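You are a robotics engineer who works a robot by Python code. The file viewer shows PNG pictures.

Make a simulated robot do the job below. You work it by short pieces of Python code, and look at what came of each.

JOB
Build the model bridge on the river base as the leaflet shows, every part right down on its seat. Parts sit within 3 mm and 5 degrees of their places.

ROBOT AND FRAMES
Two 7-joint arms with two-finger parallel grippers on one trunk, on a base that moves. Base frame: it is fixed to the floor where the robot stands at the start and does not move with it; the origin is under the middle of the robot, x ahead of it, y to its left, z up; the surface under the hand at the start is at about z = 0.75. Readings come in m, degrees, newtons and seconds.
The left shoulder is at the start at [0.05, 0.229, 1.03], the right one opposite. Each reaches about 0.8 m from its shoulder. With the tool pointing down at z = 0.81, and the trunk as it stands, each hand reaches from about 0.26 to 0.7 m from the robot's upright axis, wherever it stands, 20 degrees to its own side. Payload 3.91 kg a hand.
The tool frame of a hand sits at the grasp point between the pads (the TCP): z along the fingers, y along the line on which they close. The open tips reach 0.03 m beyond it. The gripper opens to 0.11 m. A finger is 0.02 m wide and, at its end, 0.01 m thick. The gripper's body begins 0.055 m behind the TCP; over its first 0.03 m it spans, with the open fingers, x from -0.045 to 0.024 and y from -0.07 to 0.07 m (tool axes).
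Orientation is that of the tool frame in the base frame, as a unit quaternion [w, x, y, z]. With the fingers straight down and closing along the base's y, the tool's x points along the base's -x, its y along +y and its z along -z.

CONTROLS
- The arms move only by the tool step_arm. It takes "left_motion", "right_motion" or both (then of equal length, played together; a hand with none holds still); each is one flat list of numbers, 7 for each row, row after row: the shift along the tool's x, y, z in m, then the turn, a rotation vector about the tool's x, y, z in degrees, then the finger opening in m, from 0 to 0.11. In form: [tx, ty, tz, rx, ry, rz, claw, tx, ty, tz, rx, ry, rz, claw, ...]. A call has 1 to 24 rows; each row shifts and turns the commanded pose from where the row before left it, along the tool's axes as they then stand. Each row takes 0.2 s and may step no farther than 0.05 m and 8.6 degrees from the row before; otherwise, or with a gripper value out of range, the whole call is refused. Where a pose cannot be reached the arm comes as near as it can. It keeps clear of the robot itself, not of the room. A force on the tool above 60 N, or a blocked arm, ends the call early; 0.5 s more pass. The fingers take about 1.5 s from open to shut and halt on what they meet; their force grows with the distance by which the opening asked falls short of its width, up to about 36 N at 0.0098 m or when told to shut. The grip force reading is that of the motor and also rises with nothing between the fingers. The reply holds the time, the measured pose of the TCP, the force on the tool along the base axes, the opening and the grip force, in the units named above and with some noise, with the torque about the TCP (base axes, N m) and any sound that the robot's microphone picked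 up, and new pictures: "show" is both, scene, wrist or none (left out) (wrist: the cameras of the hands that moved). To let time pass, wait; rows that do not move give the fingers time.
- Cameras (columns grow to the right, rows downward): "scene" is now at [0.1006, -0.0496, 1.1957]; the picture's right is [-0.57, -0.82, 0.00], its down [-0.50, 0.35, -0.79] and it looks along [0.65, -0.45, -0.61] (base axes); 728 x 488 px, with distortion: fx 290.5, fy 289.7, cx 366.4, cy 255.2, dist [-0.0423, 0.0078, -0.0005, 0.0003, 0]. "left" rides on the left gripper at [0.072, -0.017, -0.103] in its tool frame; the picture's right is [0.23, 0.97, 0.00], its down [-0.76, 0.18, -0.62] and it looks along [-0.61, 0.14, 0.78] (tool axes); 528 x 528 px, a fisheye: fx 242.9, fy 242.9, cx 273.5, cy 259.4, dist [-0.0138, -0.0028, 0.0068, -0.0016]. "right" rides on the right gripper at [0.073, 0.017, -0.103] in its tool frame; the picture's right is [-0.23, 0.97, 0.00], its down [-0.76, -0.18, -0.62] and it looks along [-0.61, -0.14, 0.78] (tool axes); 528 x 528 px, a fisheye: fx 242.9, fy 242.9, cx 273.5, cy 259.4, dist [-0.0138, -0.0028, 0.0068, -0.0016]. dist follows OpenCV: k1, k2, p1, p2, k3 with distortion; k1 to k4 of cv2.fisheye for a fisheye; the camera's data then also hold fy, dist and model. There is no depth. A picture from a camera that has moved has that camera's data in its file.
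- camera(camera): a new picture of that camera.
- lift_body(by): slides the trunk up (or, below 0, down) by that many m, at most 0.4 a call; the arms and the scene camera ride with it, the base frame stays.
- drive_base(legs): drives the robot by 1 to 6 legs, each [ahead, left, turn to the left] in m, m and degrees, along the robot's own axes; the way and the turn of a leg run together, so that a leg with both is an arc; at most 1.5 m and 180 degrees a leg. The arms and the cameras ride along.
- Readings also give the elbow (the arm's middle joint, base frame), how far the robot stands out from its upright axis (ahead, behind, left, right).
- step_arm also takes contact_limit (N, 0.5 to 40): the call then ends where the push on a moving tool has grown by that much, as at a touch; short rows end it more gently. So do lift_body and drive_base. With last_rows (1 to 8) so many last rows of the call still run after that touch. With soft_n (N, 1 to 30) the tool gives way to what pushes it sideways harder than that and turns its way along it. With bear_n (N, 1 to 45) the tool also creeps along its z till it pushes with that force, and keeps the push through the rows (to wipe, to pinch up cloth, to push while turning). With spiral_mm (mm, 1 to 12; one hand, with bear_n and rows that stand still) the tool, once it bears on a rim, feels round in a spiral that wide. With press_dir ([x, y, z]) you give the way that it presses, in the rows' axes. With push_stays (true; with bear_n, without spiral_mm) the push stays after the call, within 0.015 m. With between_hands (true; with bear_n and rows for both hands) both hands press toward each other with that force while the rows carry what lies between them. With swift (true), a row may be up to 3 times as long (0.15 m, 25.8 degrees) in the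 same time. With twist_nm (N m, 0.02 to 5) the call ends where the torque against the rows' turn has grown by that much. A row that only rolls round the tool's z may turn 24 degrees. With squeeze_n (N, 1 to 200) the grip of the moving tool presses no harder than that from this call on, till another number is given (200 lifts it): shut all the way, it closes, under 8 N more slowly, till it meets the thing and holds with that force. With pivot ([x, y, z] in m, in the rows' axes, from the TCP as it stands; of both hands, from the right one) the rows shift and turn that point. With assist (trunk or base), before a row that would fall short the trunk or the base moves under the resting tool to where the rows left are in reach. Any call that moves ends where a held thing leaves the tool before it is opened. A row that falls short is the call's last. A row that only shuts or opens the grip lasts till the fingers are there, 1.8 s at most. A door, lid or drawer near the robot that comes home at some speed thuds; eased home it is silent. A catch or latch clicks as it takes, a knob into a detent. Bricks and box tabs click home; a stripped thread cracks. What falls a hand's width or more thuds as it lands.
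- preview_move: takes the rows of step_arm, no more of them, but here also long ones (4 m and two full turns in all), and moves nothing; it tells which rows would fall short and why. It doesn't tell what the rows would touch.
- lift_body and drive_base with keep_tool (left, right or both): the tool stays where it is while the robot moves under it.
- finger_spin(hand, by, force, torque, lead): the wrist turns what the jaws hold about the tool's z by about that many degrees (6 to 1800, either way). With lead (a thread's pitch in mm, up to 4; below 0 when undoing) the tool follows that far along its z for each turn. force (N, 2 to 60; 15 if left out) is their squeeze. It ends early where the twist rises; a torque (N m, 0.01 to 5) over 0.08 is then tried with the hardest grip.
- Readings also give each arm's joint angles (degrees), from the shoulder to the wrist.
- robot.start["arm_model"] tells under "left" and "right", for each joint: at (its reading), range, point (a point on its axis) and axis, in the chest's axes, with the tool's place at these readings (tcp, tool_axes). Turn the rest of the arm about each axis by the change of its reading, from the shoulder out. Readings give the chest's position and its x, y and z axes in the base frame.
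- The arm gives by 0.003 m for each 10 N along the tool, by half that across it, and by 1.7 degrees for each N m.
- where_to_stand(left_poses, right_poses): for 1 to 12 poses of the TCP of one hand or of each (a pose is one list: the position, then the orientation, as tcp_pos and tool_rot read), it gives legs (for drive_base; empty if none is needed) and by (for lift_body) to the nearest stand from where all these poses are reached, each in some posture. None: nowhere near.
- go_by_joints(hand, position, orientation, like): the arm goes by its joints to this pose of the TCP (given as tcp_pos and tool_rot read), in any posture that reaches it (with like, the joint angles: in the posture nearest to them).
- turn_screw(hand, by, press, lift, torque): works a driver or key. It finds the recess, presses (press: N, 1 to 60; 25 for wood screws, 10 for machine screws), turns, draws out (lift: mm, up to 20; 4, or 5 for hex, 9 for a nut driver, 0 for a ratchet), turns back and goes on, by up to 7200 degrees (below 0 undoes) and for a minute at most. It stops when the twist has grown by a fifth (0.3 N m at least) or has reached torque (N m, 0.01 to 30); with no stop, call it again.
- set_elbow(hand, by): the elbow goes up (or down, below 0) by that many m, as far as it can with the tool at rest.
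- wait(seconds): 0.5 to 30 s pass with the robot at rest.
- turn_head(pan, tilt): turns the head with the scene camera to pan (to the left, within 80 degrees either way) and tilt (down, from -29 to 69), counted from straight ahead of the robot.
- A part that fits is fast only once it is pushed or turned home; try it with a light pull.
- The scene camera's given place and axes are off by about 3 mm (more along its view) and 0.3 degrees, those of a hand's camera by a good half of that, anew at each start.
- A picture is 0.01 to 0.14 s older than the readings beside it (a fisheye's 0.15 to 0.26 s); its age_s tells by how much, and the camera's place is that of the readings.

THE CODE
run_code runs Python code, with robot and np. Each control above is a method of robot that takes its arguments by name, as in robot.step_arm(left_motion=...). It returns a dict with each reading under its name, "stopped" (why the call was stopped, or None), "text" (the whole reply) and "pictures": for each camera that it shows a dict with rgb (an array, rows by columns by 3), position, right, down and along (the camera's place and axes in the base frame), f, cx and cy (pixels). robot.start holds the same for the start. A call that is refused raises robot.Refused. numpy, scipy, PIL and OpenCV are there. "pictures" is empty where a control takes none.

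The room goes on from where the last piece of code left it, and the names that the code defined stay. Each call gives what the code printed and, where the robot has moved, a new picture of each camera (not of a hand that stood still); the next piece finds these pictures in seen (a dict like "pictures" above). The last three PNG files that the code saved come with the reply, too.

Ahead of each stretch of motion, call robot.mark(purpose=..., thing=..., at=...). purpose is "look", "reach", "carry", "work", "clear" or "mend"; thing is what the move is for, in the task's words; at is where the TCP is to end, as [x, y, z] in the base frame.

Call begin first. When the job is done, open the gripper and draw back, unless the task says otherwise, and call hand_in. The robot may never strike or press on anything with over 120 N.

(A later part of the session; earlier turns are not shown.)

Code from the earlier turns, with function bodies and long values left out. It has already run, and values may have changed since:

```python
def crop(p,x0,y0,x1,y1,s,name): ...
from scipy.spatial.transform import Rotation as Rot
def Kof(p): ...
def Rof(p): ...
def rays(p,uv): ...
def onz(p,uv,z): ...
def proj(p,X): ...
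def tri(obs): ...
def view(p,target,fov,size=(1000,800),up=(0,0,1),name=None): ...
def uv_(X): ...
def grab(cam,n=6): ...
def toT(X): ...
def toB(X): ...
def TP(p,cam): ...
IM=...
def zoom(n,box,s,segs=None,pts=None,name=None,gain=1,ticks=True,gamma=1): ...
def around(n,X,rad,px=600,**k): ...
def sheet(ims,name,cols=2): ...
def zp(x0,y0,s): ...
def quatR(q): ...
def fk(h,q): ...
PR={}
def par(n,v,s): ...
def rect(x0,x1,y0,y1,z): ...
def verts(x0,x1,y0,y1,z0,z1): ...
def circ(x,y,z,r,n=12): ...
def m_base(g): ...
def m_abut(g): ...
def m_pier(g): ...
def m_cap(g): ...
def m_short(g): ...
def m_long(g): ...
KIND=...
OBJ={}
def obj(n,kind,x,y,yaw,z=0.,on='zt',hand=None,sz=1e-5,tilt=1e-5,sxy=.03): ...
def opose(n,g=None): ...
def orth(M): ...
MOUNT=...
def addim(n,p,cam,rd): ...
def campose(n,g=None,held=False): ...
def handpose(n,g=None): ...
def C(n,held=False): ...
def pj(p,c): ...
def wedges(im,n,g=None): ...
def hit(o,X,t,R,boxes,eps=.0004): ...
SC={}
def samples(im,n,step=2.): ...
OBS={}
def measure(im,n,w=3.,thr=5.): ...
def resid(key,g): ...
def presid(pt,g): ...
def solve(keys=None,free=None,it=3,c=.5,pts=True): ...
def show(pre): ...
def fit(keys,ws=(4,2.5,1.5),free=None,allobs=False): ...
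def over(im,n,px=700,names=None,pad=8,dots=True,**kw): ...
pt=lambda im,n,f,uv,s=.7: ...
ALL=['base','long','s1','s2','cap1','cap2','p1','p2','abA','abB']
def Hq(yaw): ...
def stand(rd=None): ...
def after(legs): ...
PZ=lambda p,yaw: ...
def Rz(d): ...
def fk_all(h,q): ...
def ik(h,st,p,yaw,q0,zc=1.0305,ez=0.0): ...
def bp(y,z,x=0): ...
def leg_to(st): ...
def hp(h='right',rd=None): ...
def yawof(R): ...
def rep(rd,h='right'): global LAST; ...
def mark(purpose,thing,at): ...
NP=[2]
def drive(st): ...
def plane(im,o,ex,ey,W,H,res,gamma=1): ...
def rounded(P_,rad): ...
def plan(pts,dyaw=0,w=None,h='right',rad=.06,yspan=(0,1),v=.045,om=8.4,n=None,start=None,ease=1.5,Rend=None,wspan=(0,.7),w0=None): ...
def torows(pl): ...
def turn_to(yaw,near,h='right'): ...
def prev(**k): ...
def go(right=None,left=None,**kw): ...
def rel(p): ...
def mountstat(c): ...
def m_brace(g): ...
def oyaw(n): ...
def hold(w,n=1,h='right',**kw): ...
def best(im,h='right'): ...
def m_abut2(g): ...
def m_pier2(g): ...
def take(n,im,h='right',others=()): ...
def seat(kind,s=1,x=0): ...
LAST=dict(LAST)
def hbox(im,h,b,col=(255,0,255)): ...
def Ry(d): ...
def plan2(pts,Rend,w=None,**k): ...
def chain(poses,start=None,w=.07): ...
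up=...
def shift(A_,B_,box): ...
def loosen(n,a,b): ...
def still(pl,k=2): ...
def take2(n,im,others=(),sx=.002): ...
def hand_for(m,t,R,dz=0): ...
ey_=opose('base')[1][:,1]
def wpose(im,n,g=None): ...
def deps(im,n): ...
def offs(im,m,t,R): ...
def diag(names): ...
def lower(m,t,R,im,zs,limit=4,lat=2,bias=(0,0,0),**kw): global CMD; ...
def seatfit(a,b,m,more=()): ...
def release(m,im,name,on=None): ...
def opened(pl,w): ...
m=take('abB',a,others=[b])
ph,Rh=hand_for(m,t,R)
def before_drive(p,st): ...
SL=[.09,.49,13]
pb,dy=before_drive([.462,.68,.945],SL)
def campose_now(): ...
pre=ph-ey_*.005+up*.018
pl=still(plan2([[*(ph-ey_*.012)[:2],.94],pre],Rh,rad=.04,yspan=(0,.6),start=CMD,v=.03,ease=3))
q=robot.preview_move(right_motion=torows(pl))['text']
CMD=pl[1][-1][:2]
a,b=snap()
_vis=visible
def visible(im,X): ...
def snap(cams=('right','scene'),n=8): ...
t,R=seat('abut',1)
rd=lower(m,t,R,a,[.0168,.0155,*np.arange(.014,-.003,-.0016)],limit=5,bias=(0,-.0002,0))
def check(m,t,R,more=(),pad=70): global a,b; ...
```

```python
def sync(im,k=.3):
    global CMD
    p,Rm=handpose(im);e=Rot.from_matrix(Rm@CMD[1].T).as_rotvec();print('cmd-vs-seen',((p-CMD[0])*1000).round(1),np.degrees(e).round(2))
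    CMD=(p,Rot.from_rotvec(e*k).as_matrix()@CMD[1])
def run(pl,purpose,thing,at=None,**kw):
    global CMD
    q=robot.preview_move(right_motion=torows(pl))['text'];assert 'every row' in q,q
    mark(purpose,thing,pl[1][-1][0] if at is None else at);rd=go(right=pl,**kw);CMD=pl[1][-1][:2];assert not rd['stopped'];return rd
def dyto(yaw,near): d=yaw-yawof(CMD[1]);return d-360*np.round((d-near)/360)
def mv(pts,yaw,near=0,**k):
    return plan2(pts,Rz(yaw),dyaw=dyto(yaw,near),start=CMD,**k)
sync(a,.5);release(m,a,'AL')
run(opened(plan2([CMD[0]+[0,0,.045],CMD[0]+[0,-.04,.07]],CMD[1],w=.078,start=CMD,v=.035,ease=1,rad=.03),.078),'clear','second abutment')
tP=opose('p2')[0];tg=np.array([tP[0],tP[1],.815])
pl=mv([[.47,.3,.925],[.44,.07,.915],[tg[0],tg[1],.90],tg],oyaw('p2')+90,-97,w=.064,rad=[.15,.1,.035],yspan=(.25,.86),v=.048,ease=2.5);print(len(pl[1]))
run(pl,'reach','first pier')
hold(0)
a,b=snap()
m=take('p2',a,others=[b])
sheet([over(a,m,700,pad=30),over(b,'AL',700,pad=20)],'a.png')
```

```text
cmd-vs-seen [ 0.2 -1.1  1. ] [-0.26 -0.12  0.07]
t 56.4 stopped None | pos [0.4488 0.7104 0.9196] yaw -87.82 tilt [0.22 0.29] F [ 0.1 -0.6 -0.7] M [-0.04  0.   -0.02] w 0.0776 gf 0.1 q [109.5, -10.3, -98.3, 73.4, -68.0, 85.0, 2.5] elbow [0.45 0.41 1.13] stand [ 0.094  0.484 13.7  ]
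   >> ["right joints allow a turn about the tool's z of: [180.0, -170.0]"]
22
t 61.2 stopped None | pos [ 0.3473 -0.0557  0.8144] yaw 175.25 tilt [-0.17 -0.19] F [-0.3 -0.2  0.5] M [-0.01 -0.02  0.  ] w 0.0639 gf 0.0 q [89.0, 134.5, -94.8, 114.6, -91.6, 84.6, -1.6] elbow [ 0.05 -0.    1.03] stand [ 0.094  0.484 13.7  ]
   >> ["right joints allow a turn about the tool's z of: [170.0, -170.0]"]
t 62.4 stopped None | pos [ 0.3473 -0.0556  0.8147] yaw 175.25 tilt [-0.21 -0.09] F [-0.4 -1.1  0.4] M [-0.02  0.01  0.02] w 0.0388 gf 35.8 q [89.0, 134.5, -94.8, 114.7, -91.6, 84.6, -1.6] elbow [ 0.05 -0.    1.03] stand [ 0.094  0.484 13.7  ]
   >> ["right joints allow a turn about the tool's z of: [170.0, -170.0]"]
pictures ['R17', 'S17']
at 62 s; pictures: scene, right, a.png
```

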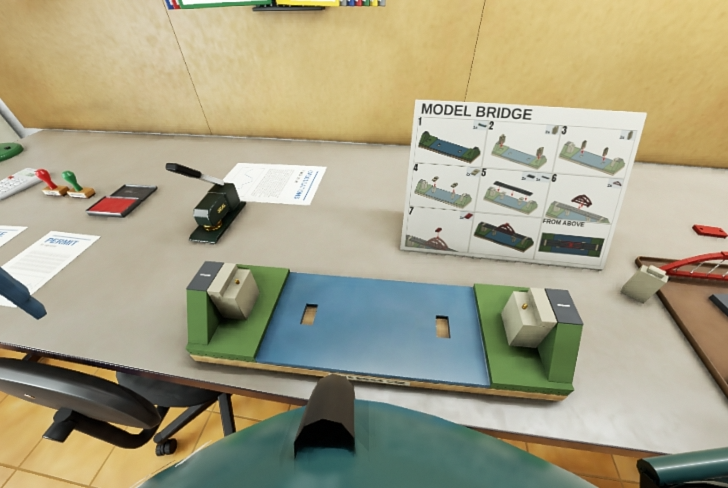

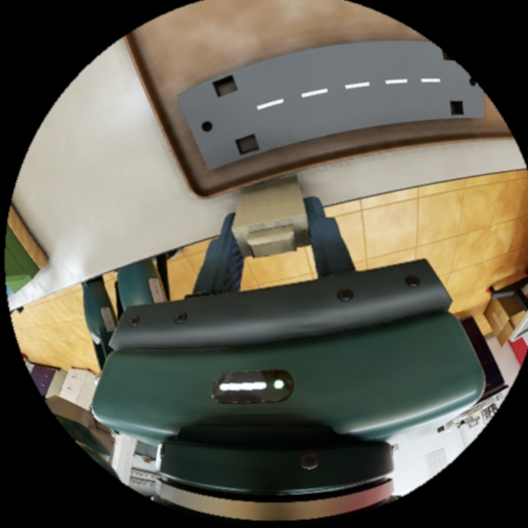

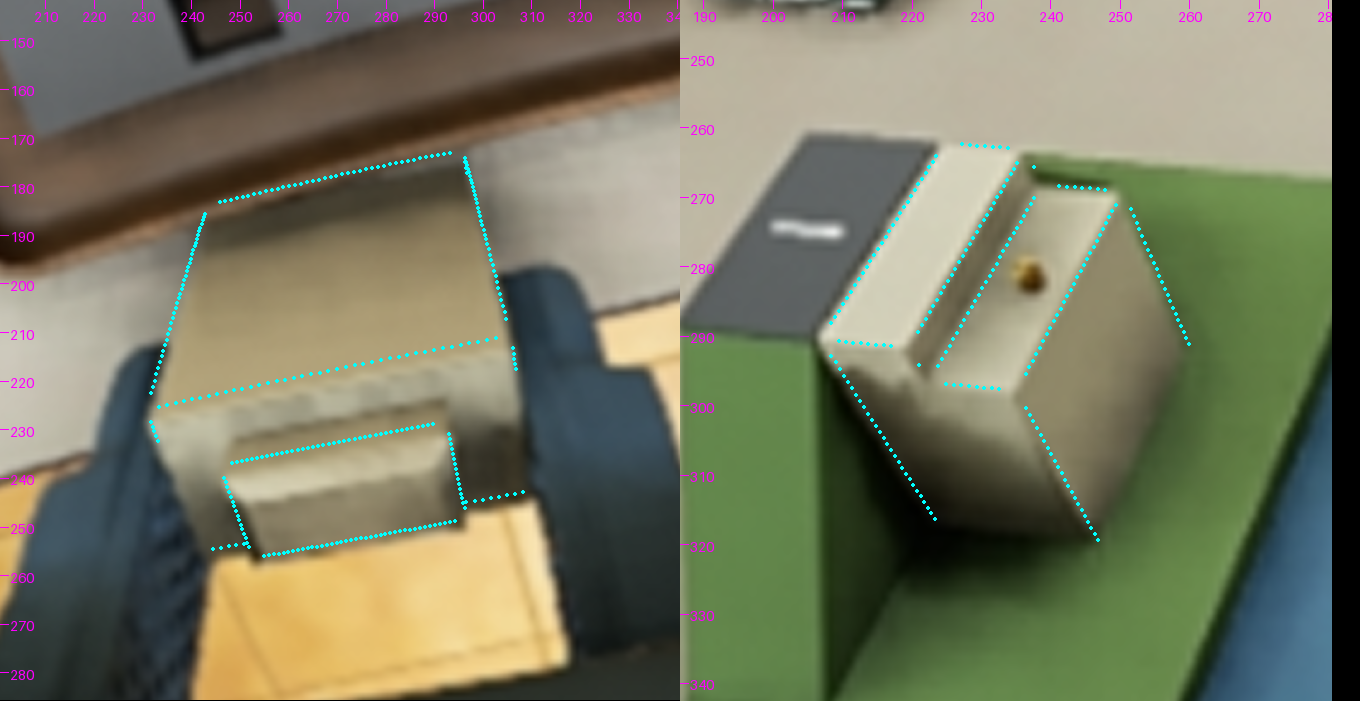

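```python
def m_pier3(g):
    x,y,h,a,b,H,c,c2=[g['P_'+k] for k in 'x y h a b H c c2'.split()]
    E=rect(-x,x,-y,y,h)+verts(-x,x,-y,y,0.002,h)+rect(-a,a,-b,b,H-c)+rect(-x,x,-y,y,0)+rect(-a+c2,a-c2,-b+c2,b-c2,H)+rect(-a,a,-b,b,h)
    return E,[(-x,x,-y,y,0,h),(-a,a,-b,b,0,H-c),(-a+c2,a-c2,-b+c2,b-c2,0,H)]
par('P_c',.002,.001);par('P_c2',.002,.001);PR['P_H']=.0725;PR['P_x']=.0197
KIND['pier']=(m_pier3,'P_')
pk=[k for k in OBS if OBJ[k[1]]['kind']=='pier']
for k in pk: OBS.pop(k)
keys=[(a,m),(a,'long')]
fit([(a,'long')],(4,2.5),free=lambda n:n.startswith(a+'~'))
fit(keys,(3,2),free=lambda n:n.startswith((m,'P_c','P_H')))
fit(keys+[('R7','p1b'),('S7','p1b'),('R3','p1'),('R2','p2'),('S2','p2'),('S3','p1'),(b,'base'),(b,'AR'),(b,'AL'),(b,'p1b')],(1.5,1.2),allobs=True)
for p_ in ('P_','D_',('scene','right'),('zt','base',m),'AR','AL',('p1b','long')): show(p_)
diag([a]);offs(b,'AR',*seat('abut',-1));offs(b,'AL',*seat('abut',1))
sheet([over(a,m,700,pad=20),over(a,'long',900,pad=10)],'a.png')
sheet([zoom('R13',(90,0,300,100),6,gamma=.6)],'b.png')
```

```text
{('R17', 'long'): (182, 0.23)}
{('R17', 'p2_h'): (221, 0.4), ('R17', 'long'): (182, 0.23)}
{('R17', 'p2_h'): (223, 0.25), ('R17', 'long'): (184, 0.14), ('R7', 'p1b'): (96, 0.17), ('S7', 'p1b'): (72, 0.14), ('R3', 'p1'): (91, 0.16), ('R2', 'p2'): (107, 0.26), ('S2', 'p2'): (80, 0.18), ('S3', 'p1'): (76, 0.14), ('S17', 'base'): (356, 0.11), ('S17', 'AR'): (111, 0.11), ('S17', 'AL'): (107, 0.06), ('S17', 'p1b'): (70, 0.16)}
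P_x=20.0(0.1)  P_y=10.1(0.1)  P_h=62.3(0.3)  P_a=11.8(0.1)  P_b=6.0(0.1)  P_H=73.0(0.3)  P_c=2.6(0.2)  P_c2=1.9(0.1)
D_x=29.0(0.1)  D_ys=56.5(0.2)  D_yl=108.9(0.2)  D_h=10.9(0.8)  D_ps=45.6(0.1)  D_pl=98.0(0.2)  D_r=3.3(0.0)  D_qx=20.9(0.1)  D_qy=78.0(0.1)  D_qa=5.3(0.1)  D_qb=6.4(0.1)
scene0=3.4(0.5)  scene1=0.8(0.5)  scene2=-8.7(0.6)  scene3=0.28(0.05)  scene4=-0.34(0.05)  scene5=0.31(0.04)  right0=-0.9(0.2)  right1=2.2(0.3)  right2=-5.1(0.5)  right3=-0.15(0.05)  right4=0.11(0.05)  right5=-0.19(0.05)
zt=750.6(0.5)  ztray=4.0(0.8)  base.x=458.0(0.3)  base.y=528.2(0.4)  base.yaw=2.04(0.04)  p2_h.x=-5.3(0.4)  p2_h.y=-0.0(0.2)  p2_h.z=-63.0(0.6)  p2_h.yaw=-89.96(0.24)  p2_h.rx=0.02(0.24)  p2_h.ry=0.01(0.15)
AR.x=465.5(0.6)  AR.y=303.8(0.5)  AR.z=29.9(0.4)  AR.yaw=-177.88(0.29)  AR.rx=0.04(0.34)  AR.ry=0.07(0.32)
AL.x=449.1(1.4)  AL.y=752.9(1.4)  AL.z=30.6(1.5)  AL.yaw=2.13(0.53)  AL.rx=0.27(0.56)  AL.ry=-0.10(0.51)
long.x=414.9(0.4)  long.y=-130.2(0.5)  long.yaw=-0.29(0.07)  p1b.x=600.7(0.4)  p1b.y=45.4(0.5)  p1b.yaw=52.72(0.65)
R17 fit-cam [ 1.3 -0.9 -0.7] [-0.02 -0.03  0.06] fit-reading [-1.5  0.6 -1.1]
offset from seat (base axes) mm [-0.45  0.75 -0.35] deg [-0.04 -0.07  0.07]
offset from seat (base axes) mm [-0.89 -0.28  0.33] deg [ 0.27 -0.1   0.09]
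at 62 s; pictures: a.png, b.png
```

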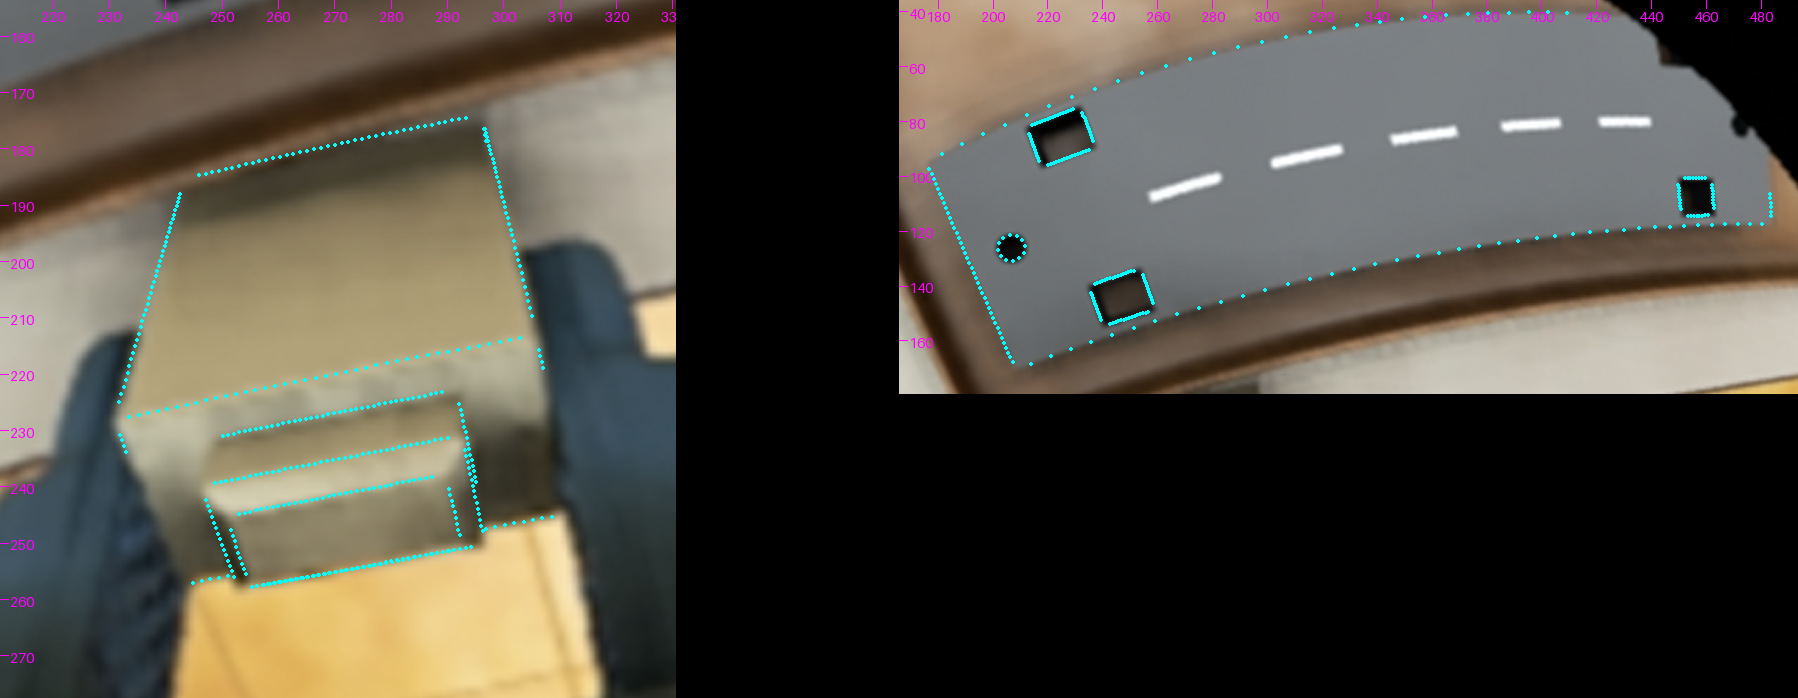

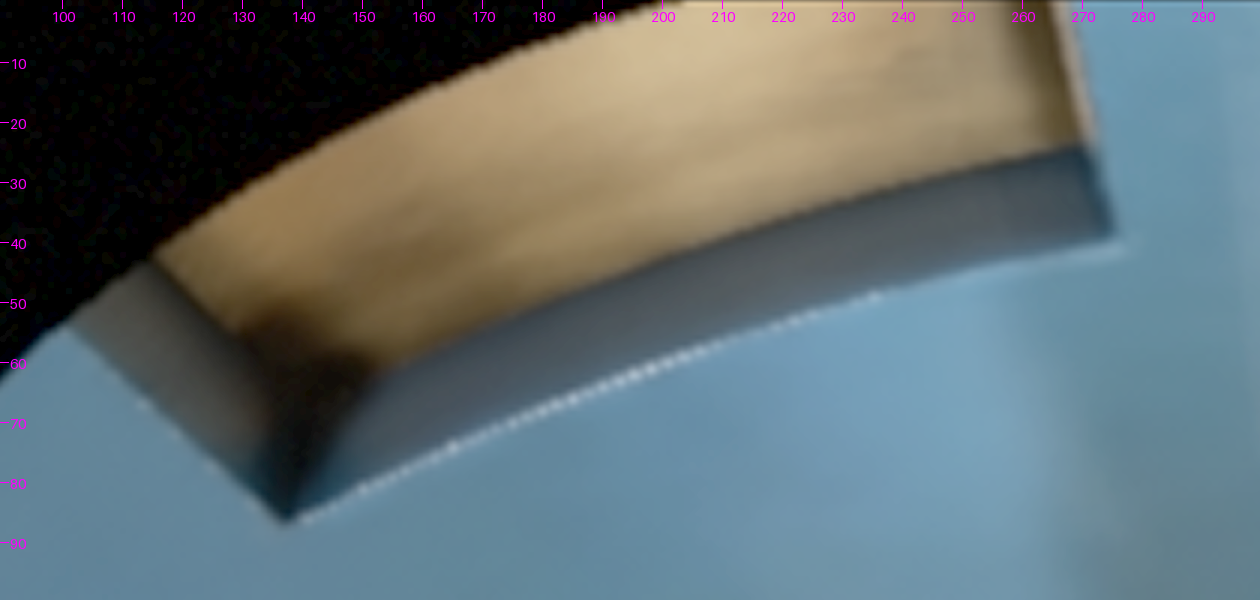

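```python
tb,Rb=opose('base');o=C('R13')['position'];d=rays(C('R13'),[(200,43.3),(250,27.2),(170,54.8)]);ol=(o-tb)@Rb;dl=d@Rb
fl=ol+dl*((-(PR['B_sy']+PR['B_sw'])-ol[1])/dl[:,1])[:,None];print('slot floor',fl)
ZS=float(fl[:,2].mean())
def seat(kind,s=1,x=0,flip=False):
    t,R=opose('base');g=PR
    y,z={'abut':((g['B_p0']+g['B_yr'])/2,g['B_hm']-g['A_H']),'pier':(g['B_sy'],ZS)}[kind]
    return t+R@[x,s*y,z],R@Rz((0 if s>0 else 180) if kind=='abut' else 180*flip)
def facing(m,t,R,yaw):
    for f in (0,180):
        if abs((yawof(hand_for(m,t,R@Rz(f))[1])-yaw+180)%360-180)<89: return t,R@Rz(f)
sync(a)
t,R=facing(m,*seat('pier',1),-88);ph,Rh=hand_for(m,t,R);rim=PR['B_hr']-ZS;print(ph,rim)
pre=ph+up*(rim+.008)
pl=still(mv([[CMD[0][0],CMD[0][1],.935],[.44,.08,.945],[.47,.33,.945],[ph[0],ph[1],.925],pre],yawof(Rh),97,rad=[.06,.1,.15,.05],yspan=(.12,.8),v=.048,ease=3));print(len(pl[1]))
```

```text
slot floor [[ 0.0002 -0.1203  0.0224]
 [ 0.015  -0.1203  0.0217]
 [-0.0095 -0.1203  0.0221]]
cmd-vs-seen [-4.6  2.9 -1.4] [ 0.03 -0.1  -0.05]
[0.4543 0.6328 0.8357] 0.008740825291769342
24
at 62 s; pictures: none, as the robot has not moved
```

```python
CMD=(CMD[0]-.8*np.array([-.0046,.0029,-.0014]),CMD[1])
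pl=still(mv([[CMD[0][0],CMD[0][1],.935],[.44,.08,.945],[.47,.33,.945],[ph[0],ph[1],.925],pre],yawof(Rh),97,rad=[.06,.1,.15,.05],yspan=(.12,.8),v=.0485,ease=3));print(len(pl[1]))
run(pl,'carry','first pier',at=ph)
def look(m,t,R,more=(),pad=70,ws=(5,3,2),extra=()):
    global a,b
    a,b=snap()
    PR[a+'~0']=.001
    fit([(a,'base')]+[(a,o) for o in more],ws,free=lambda n:n.startswith(a+'~'))
    fit([(b,'base')],(2,),free=lambda n:n.startswith(b+'~'))
    keys=[(i,o) for i in (a,b) for o in ('base',m,*more)]+list(extra)
    fit(keys,(2,1.5,1.2),allobs=True)
    for p_ in (('scene','right'),('zt','base',m),*more): show(p_)
    diag([a]);sync(a);d=offs(a,m,t() if callable(t) else t,R)
    sheet([over(a,m,800,pad=pad,names=[m,'base',*more]),over(b,m,700,pad=30,names=[m,'base',*more])],'a.png');return d
look(m,lambda:seat('pier',1)[0],R,more=('AL',));
```

```text
23
t 67.2 stopped None | pos [0.456  0.6354 0.8541] yaw -88.18 tilt [ 0.07 -0.15] F [-0.5 -0.6 -0.2] M [-0.    0.01  0.  ] w 0.0388 gf 36.2 q [89.3, 5.3, -87.2, 94.2, -90.5, 92.6, 10.4] elbow [0.5  0.34 1.03] stand [ 0.094  0.484 13.7  ]
   >> ["right joints allow a turn about the tool's z of: [160.0, -180.0]"]
pictures ['R18', 'S18']
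{('R18', 'base'): (149, 0.27), ('R18', 'AL'): (168, 0.15)}
{('S18', 'base'): (244, 0.16)}
{('R18', 'base'): (123, 0.12), ('R18', 'p2_h'): (221, 0.27), ('R18', 'AL'): (157, 0.11), ('S18', 'base'): (245, 0.13), ('S18', 'p2_h'): (5, 0.46), ('S18', 'AL'): (70, 0.09)}
scene0=3.3(0.5)  scene1=0.7(0.5)  scene2=-8.6(0.6)  scene3=0.28(0.04)  scene4=-0.32(0.04)  scene5=0.32(0.04)  right0=-0.9(0.2)  right1=2.2(0.3)  right2=-5.1(0.5)  right3=-0.15(0.05)  right4=0.12(0.05)  right5=-0.18(0.05)
zt=750.7(0.5)  ztray=3.9(0.8)  base.x=458.2(0.3)  base.y=528.2(0.4)  base.yaw=2.03(0.04)  p2_h.x=-5.1(0.3)  p2_h.y=-0.2(0.2)  p2_h.z=-62.9(0.5)  p2_h.yaw=-90.02(0.21)  p2_h.rx=0.07(0.17)  p2_h.ry=-0.11(0.13)
AL.x=449.3(0.5)  AL.y=753.1(0.6)  AL.z=30.1(0.4)  AL.yaw=2.01(0.21)  AL.rx=0.01(0.25)  AL.ry=0.22(0.27)
R18 fit-cam [-2.   0.1  0.1] [-0.    0.01  0.03] fit-reading [-2.8 -1.9  0.5]
cmd-vs-seen [-1.1  0.7  2.2] [ 0.23 -0.06  0.07]
offset from seat (base axes) mm [-1.39  0.8  19.06] deg [0.17 0.04 0.  ]
at 67 s; pictures: scene, right, a.png
```

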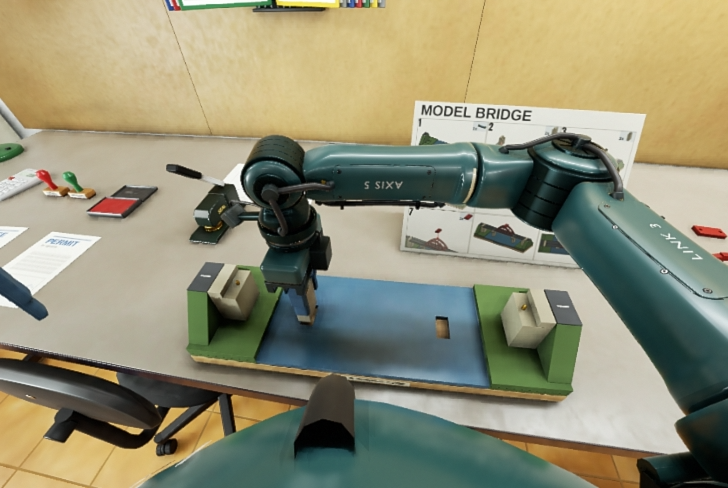

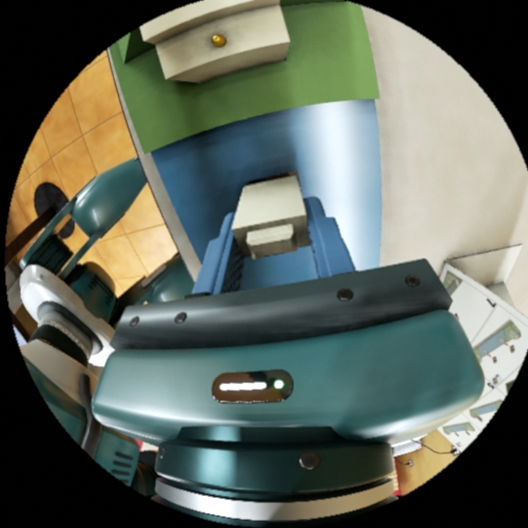

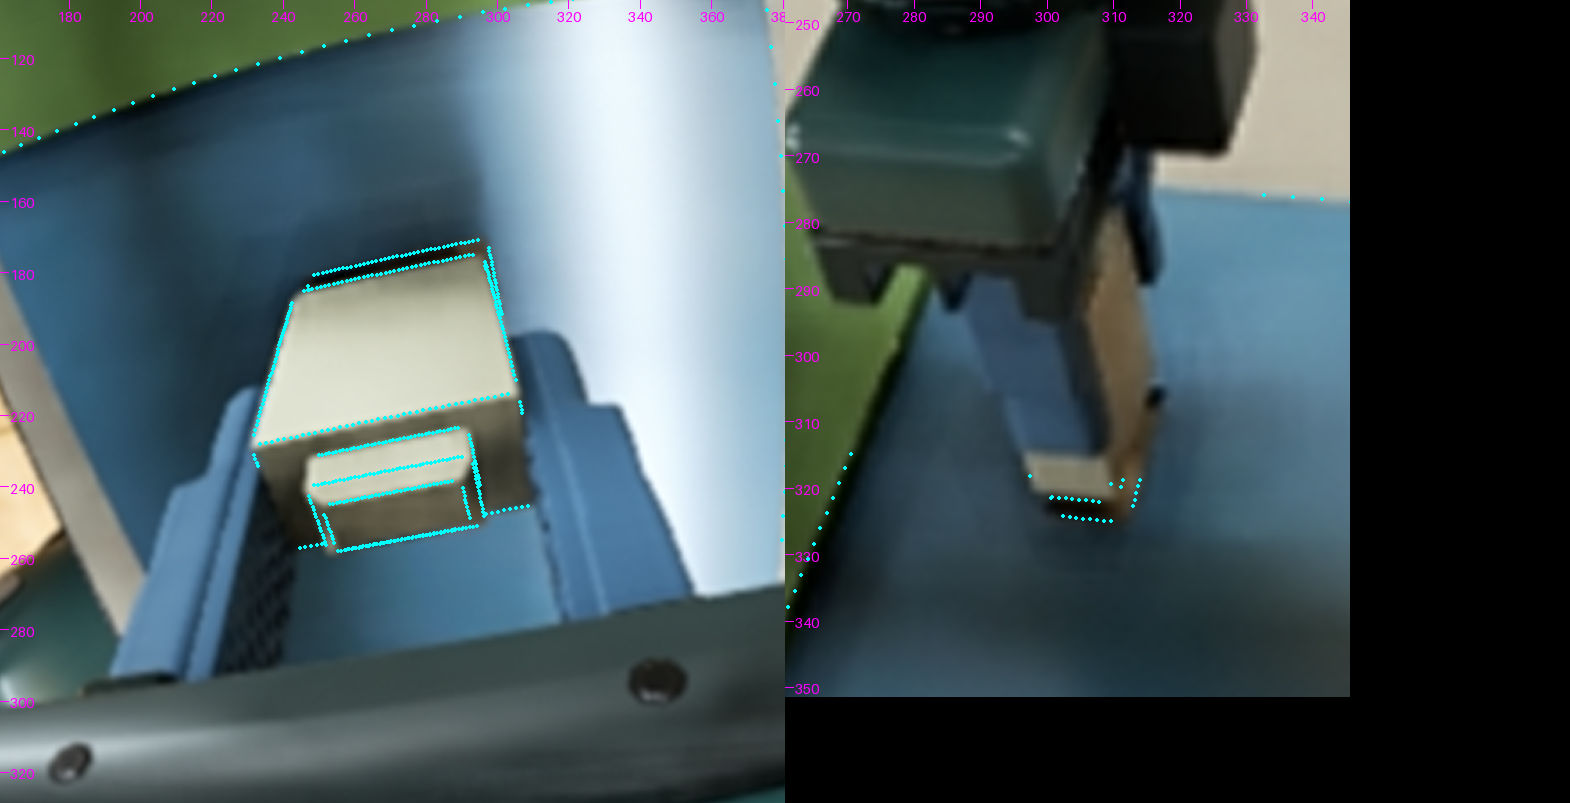

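```python
t=seat('pier',1)[0]
rd=lower(m,t,R,a,[.0165,.0135,*np.arange(.0115,-.0035,-.0016)],limit=5)
check(m,t,R,more=('AL',));
```

```text
corr [  1.37  -0.57 -19.05] [-0.16 -0.04 -0.  ] rows 12
t 70.3 stopped stopped in row 12 (right hand): the force on the tool changed by as much as was asked; the commanded pose now lies on the row's line, as far along as the tool got | pos [0.4556 0.6335 0.8351] yaw -88.04 tilt [ 0.07 -0.15] F [0.1 1.8 0.5] M [ 0.02 -0.01  0.  ] w 0.0388 gf 35.7 q [87.6, 5.6, -88.7, 94.3, -92.2, 91.0, 10.1] elbow [0.5  0.34 1.02] stand [ 0.094  0.484 13.7  ]
   >> ["right joints allow a turn about the tool's z of: [160.0, -180.0]", "stopped in row 12 (right hand): the force on the tool changed by as much as was asked; the commanded pose now lies on the row's line, as far along as the tool got"]
pictures ['R19', 'S19']
{('R19', 'base'): (112, 0.14), ('S19', 'base'): (217, 0.13), ('R19', 'p2_h'): (185, 0.31), ('R19', 'AL'): (99, 0.07), ('S19', 'AL'): (66, 0.07)}
R19 fit-cam [ 0.9 -0.3 -0.8] [ 0.01 -0.07  0.02] fit-reading [-1.2 -0.8  0.7]
offset from seat (base axes) mm [-0.35 -0.09  0.19] deg [0.09 0.14 0.05]
at 70 s; pictures: scene, right, a.png
```

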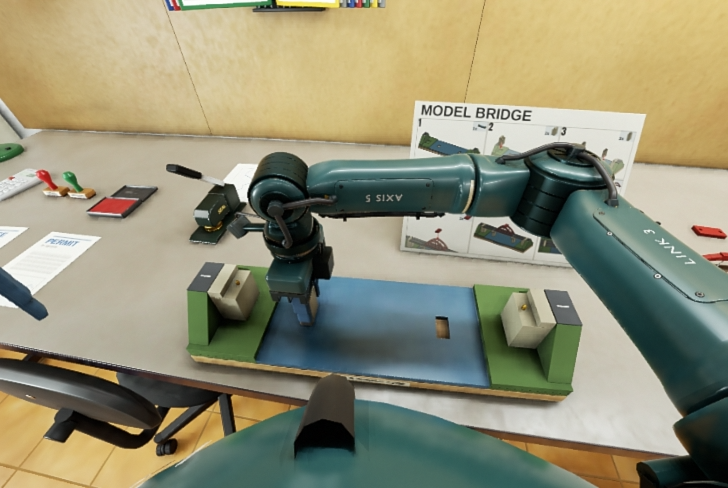

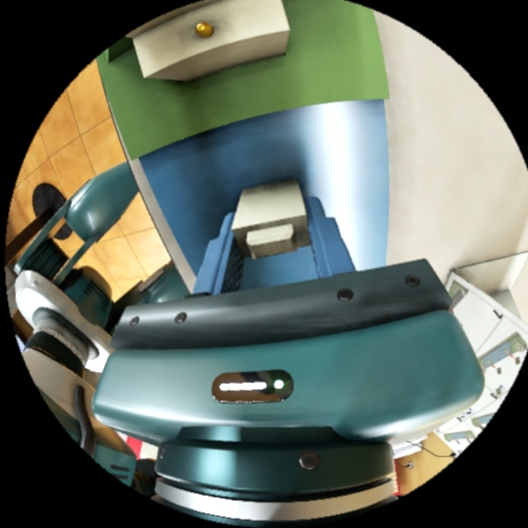

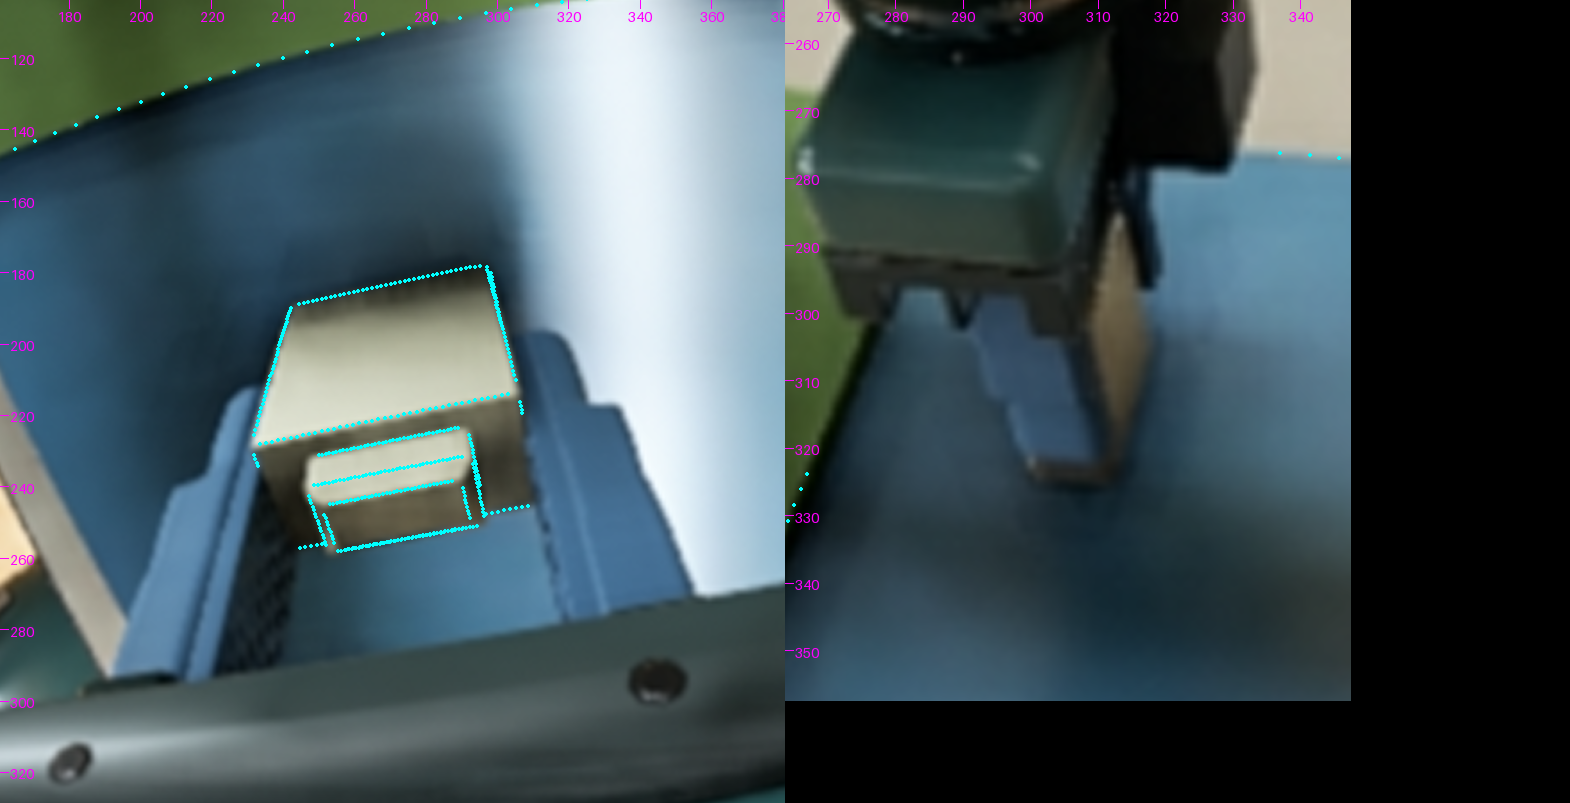

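```python
sync(a);release(m,a,'PL')
run(opened(plan2([CMD[0]+[0,0,.055],CMD[0]+[.004,-.04,.082]],CMD[1],w=.062,start=CMD,v=.035,ease=1,rad=.03),.062),'clear','first pier')
tP=opose('p1b')[0];tg=np.array([tP[0]+.002,tP[1]-.001,.816])
pl=mv([[.51,.25,.925],[tg[0],tg[1],.905],tg],oyaw('p1b')-90,50,w=.062,rad=[.15,.035],yspan=(.2,.82),v=.048,ease=2.5);print(len(pl[1]))
run(pl,'reach','second pier')
hold(0)
a,b=snap();C0=CMD
m=take('p1b',a,others=[b])
fit([(a,m)],(4,3,2),free=lambda n:n.startswith(m))
fit([(b,'base'),(b,'PL')],(2,),free=lambda n:n.startswith((b+'~','PL')))
fit([(a,m),(b,'base'),(b,'PL')],(1.5,1.2),allobs=True)
for p_ in (m,'PL'): show(p_)
diag([a]);sync(a);offs(b,'PL',*facing('p2_h',*seat('pier',1),-88))
sheet([over(a,m,700,pad=30),over(b,'PL',700,pad=20)],'a.png')
```

```text
cmd-vs-seen [-0.2 -0.2  3.1] [0.24 0.1  0.1 ]
t 72.4 stopped None | pos [0.4577 0.5936 0.9186] yaw -87.93 tilt [-0.22  0.08] F [-0.6 -0.7 -0.2] M [-0.01  0.03 -0.01] w 0.0621 gf 0.0 q [94.9, 12.2, -81.3, 100.4, -83.6, 98.7, 10.5] elbow [0.5  0.3  1.06] stand [ 0.094  0.484 13.7  ]
   >> ["right joints allow a turn about the tool's z of: [160.0, -180.0]"]
17
t 76.1 stopped None | pos [0.6015 0.0423 0.8162] yaw -37.76 tilt [-0.25  0.21] F [-0.6  0.8  0.4] M [-0.03 -0.02 -0.02] w 0.0621 gf 0.1 q [71.5, 85.8, -74.8, 87.8, -91.4, 86.6, -126.9] elbow [ 0.31 -0.01  1.03] stand [ 0.094  0.484 13.7  ]
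   >> ["right joints allow a turn about the tool's z of: [300.0, -40.0]"]
t 76.9 stopped None | pos [0.6018 0.0434 0.8166] yaw -37.51 tilt [-0.25  0.21] F [ 0.2 -0.6  0.4] M [-0.01 -0.02 -0.02] w 0.039 gf 36.0 q [71.5, 85.9, -74.7, 87.9, -91.3, 86.7, -127.1] elbow [ 0.31 -0.01  1.03] stand [ 0.094  0.484 13.7  ]
   >> ["right joints allow a turn about the tool's z of: [300.0, -40.0]"]
pictures ['R20', 'S20']
{('R20', 'p1b_h'): (187, 0.25)}
{('S20', 'base'): (347, 0.14), ('S20', 'PL'): (73, 0.19)}
{('R20', 'p1b_h'): (181, 0.18), ('S20', 'base'): (335, 0.13), ('S20', 'PL'): (68, 0.12)}
p1b_h.x=-0.5(0.4)  p1b_h.y=-0.2(0.2)  p1b_h.z=-66.5(0.7)  p1b_h.yaw=90.06(0.25)  p1b_h.rx=0.03(0.23)  p1b_h.ry=0.13(0.17)
PL.x=453.2(1.7)  PL.y=637.3(1.1)  PL.z=23.5(2.1)  PL.yaw=-178.46(0.84)  PL.rx=0.12(0.57)  PL.ry=0.15(0.73)
R20 fit-cam [-0.   0.   0.3] [-0. -0. -0.] fit-reading [-1.1 -0.3  0.6]
cmd-vs-seen [-2.1 -1.2  1.2] [-0.07 -0.11  0.02]
offset from seat (base axes) mm [-1.06 -0.74  1.41] deg [-0.12 -0.15 -0.49]
at 77 s; pictures: scene, right, a.png
```

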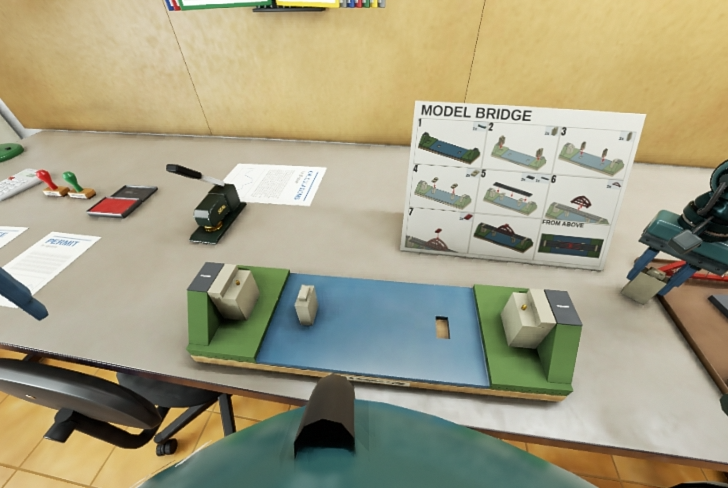

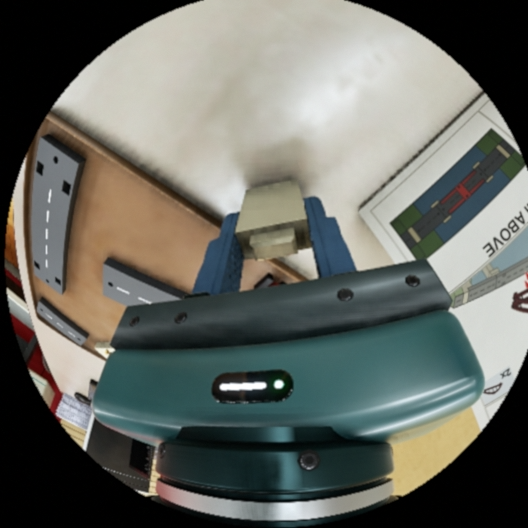

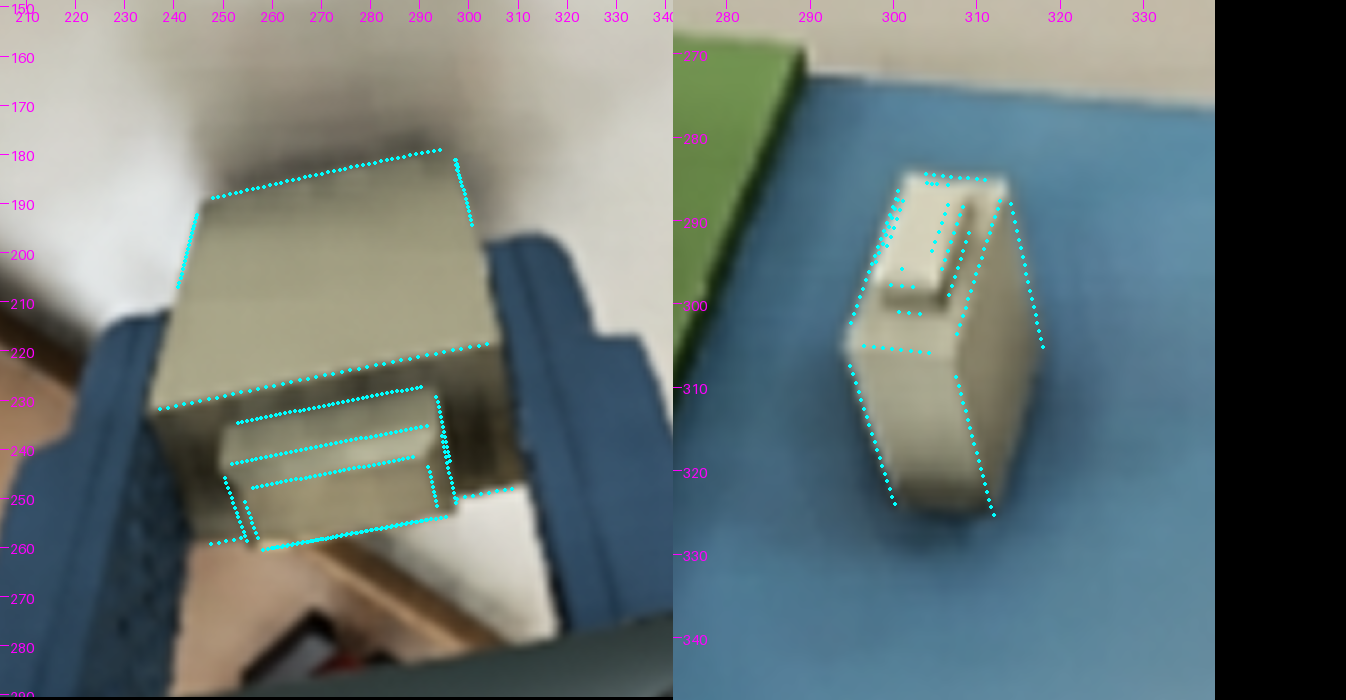

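```python
fit([(a,'long'),(a,'s1')],(3,2),free=lambda n:n.startswith(a+'~'));fit([(a,'long'),(a,'s1'),(a,m)],(1.5,1.2),allobs=True);show(m);diag([a])
CMD=(C0[0]+.3*(handpose(a)[0]-C0[0]),CMD[1])
t,R=facing(m,*seat('pier',-1),-88);ph,Rh=hand_for(m,t,R);pre=ph+up*(rim+.008)
pl=still(mv([[CMD[0][0],CMD[0][1],.945],[*ph[:2],.948],pre],yawof(Rh),-50,rad=[.07,.045],yspan=(.12,.75),v=.046,ease=3));print(len(pl[1]))
run(pl,'carry','second pier',at=ph)
look(m,lambda:seat('pier',-1)[0],R);
```

```text
{('R20', 'long'): (157, 0.18), ('R20', 's1'): (62, 0.15)}
{('R20', 'long'): (151, 0.15), ('R20', 's1'): (62, 0.14), ('R20', 'p1b_h'): (181, 0.17)}
p1b_h.x=-0.5(0.3)  p1b_h.y=-0.2(0.2)  p1b_h.z=-66.6(0.6)  p1b_h.yaw=90.05(0.25)  p1b_h.rx=0.05(0.22)  p1b_h.ry=0.13(0.17)
R20 fit-cam [0.2 0.1 0.4] [-0.02 -0.02 -0.03] fit-reading [-0.9 -0.3  0.7]
18
t 80.6 stopped None | pos [0.4626 0.4199 0.8536] yaw -88.08 tilt [0.04 0.11] F [-0.2  0.4 -0.8] M [ 0.02 -0.01 -0.04] w 0.039 gf 35.9 q [86.3, 46.8, -83.5, 127.8, -89.7, 94.6, 2.4] elbow [0.46 0.12 1.02] stand [ 0.094  0.484 13.7  ]
   >> ["right joints allow a turn about the tool's z of: [170.0, -170.0]"]
pictures ['R21', 'S21']
{('R21', 'base'): (76, 0.73)}
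{('S21', 'base'): (254, 0.19)}
{('R21', 'base'): (62, 0.95), ('R21', 'p1b_h'): (189, 0.2), ('S21', 'base'): (246, 0.18), ('S21', 'p1b_h'): (16, 0.22)}
scene0=3.2(0.5)  scene1=0.8(0.5)  scene2=-8.8(0.6)  scene3=0.29(0.04)  scene4=-0.32(0.04)  scene5=0.30(0.03)  right0=-0.9(0.2)  right1=2.2(0.3)  right2=-5.2(0.4)  right3=-0.15(0.04)  right4=0.12(0.05)  right5=-0.18(0.04)
zt=750.8(0.5)  ztray=3.9(0.8)  base.x=458.1(0.3)  base.y=528.1(0.3)  base.yaw=2.04(0.04)  p1b_h.x=-0.7(0.3)  p1b_h.y=-0.3(0.2)  p1b_h.z=-66.5(0.5)  p1b_h.yaw=89.95(0.21)  p1b_h.rx=0.16(0.17)  p1b_h.ry=0.20(0.13)
R21 fit-cam [ 0.9  1.4 -1. ] [ 0.05 -0.01 -0.06] fit-reading [-0.7 -1.3 -0.6]
cmd-vs-seen [-0.1  0.6 -3.1] [ 0.08  0.02 -0.17]
offset from seat (base axes) mm [-0.35  1.17 13.76] deg [ 0.24  0.22 -0.27]
at 81 s; pictures: scene, right, a.png
```

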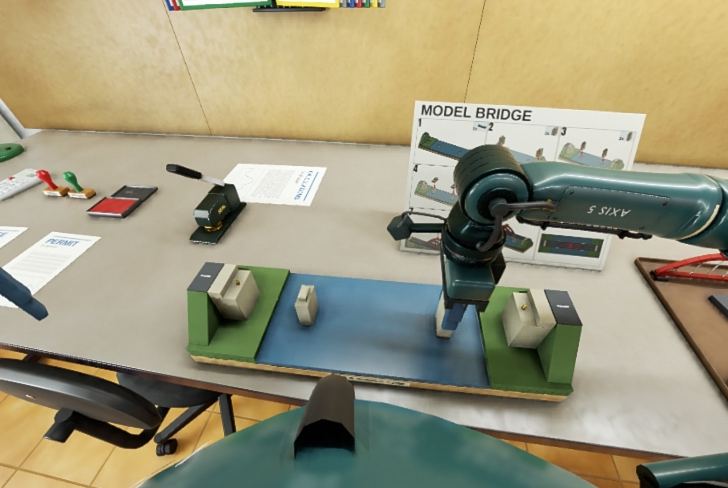

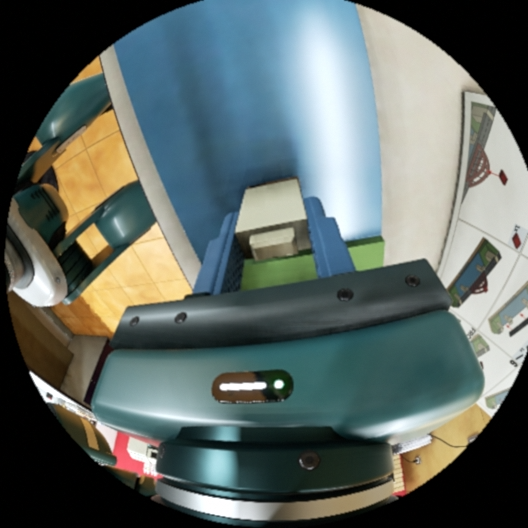

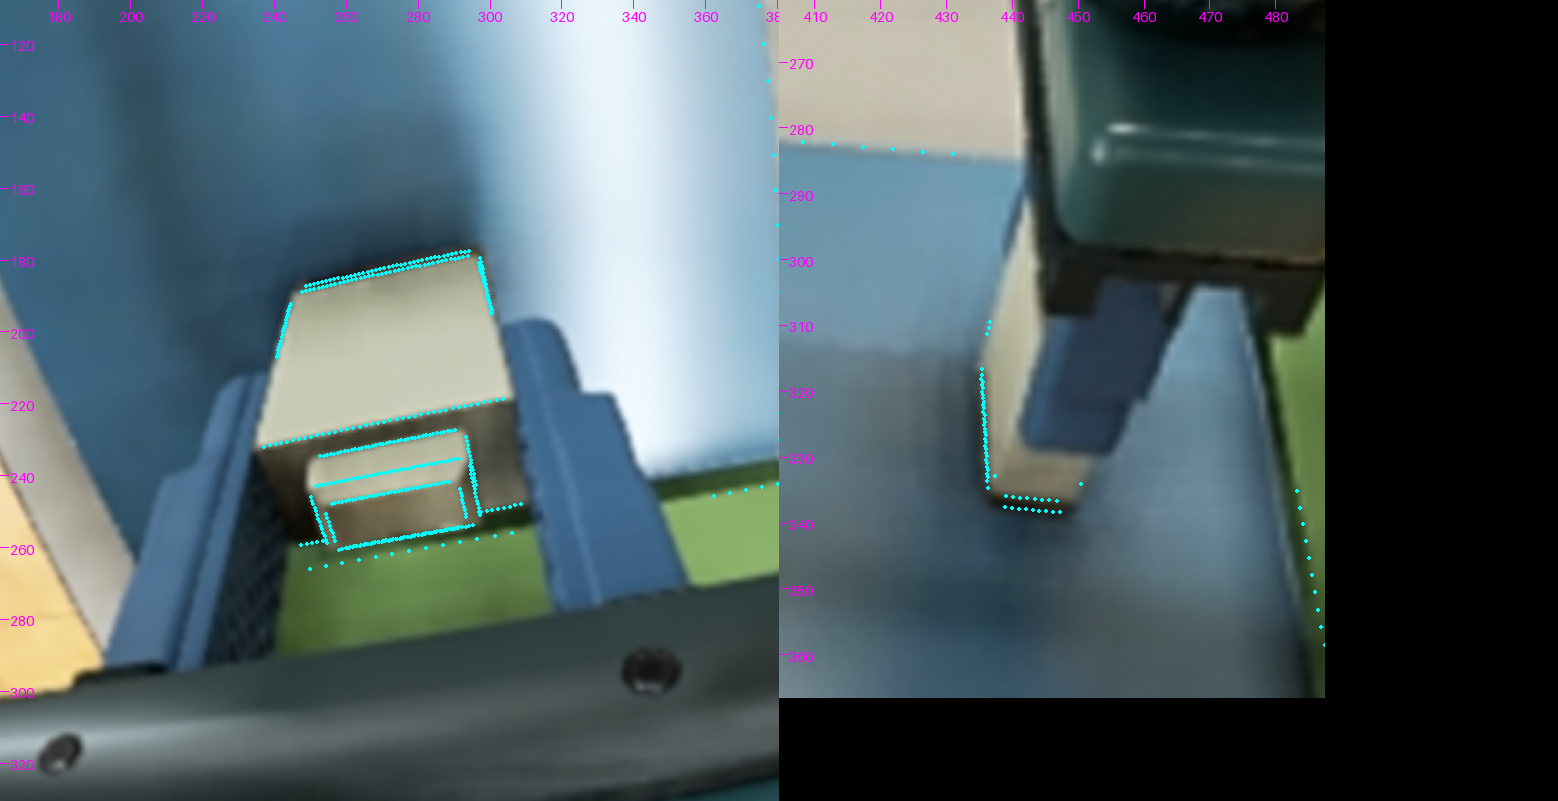

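```python
from scipy.spatial import cKDTree
def m_base2(g):
    E,S=m_base(g);W=g['B_W2']
    return E+[((-W,-g['B_yb'],g['B_hr']),(-W,g['B_yb'],g['B_hr']))]+[((-W,s*g['B_yb'],g['B_hr']),(W,s*g['B_yb'],g['B_hr'])) for s in (-1,1)],S
par('B_W2',PR['B_W'],.001);KIND['base']=(m_base2,'B_')
_samples=samples
def samples(im,n,step=2.):
    I,T,uv,tg=_samples(im,n,step)
    if OBJ[n]['hand'] or len(I)==0: return I,T,uv,tg
    ok=np.ones(len(I),bool)
    for o in SC[im]:
        if OBJ[o]['hand']:
            u2=_samples(im,o,1.)[2]
            if len(u2): ok&=cKDTree(u2).query(uv)[0]>(3.5 if IM[im]['cam']!='scene' else 1.5)
    return I[ok],T[ok],uv[ok],tg[ok]
fit([(a,'base')],(3,2,1.5),free=lambda n:n.startswith(a+'~'))
fit([(a,'base'),(b,'base'),(b,m),('R18','base'),('R19','base'),('L3','base'),('R3','base')],(1.5,1.2),allobs=True);show('B_')
def edgeres(k):
    r_=resid(k,PR);I=OBS[k]['I'];print(k,{int(i):(int((I==i).sum()),round(float(np.median(r_[I==i])),2)) for i in sorted(set(I))})
edgeres((a,'base'));edgeres((b,m));diag([a]);t=seat('pier',-1)[0];offs(a,m,t,R)
zoom(a,(90,0,420,300),4,pts=np.concatenate([samples(a,o,1.)[2] for o in ('base',)]),name='a.png',gamma=.7)
zoom(a,(230,165,310,200),16,name='b.png',gamma=.5);
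```

```text
{('R21', 'base'): (66, 0.08)}
{('R21', 'base'): (66, 0.09), ('S21', 'base'): (330, 0.14), ('S21', 'p1b_h'): (15, 0.2), ('R18', 'base'): (128, 0.09), ('R19', 'base'): (116, 0.12), ('L3', 'base'): (341, 0.09), ('R3', 'base'): (337, 0.16)}
B_L=278.5(0.2)  B_W=88.8(0.1)  B_hb=40.7(0.3)  B_hr=30.7(0.3)  B_yb=169.9(0.2)  B_yr=245.7(0.2)  B_hm=110.0(0.3)  B_wr=28.7(0.1)  B_pw=29.4(0.1)  B_p0=204.5(0.2)  B_sl=20.3(0.0)  B_sy=110.0(0.1)  B_sw=10.3(0.1)  B_lw=1.4(0.1)  B_W2=89.1(0.2)
('R21', 'base') {0: (8, 0.06), 1: (6, -0.05), 30: (23, -0.39), 31: (24, 0.0), 32: (5, -0.06)}
('S21', 'p1b_h') {4: (1, 0.36), 5: (1, -0.55), 7: (1, 0.03), 14: (8, 0.12), 15: (4, 0.21)}
R21 fit-cam [ 0.  1. -0.] [0.03 0.05 0.07] fit-reading [-1.5 -1.7  0.4]
offset from seat (base axes) mm [-1.23  0.8  14.88] deg [ 0.24  0.27 -0.11]
at 81 s; pictures: a.png, b.png
```

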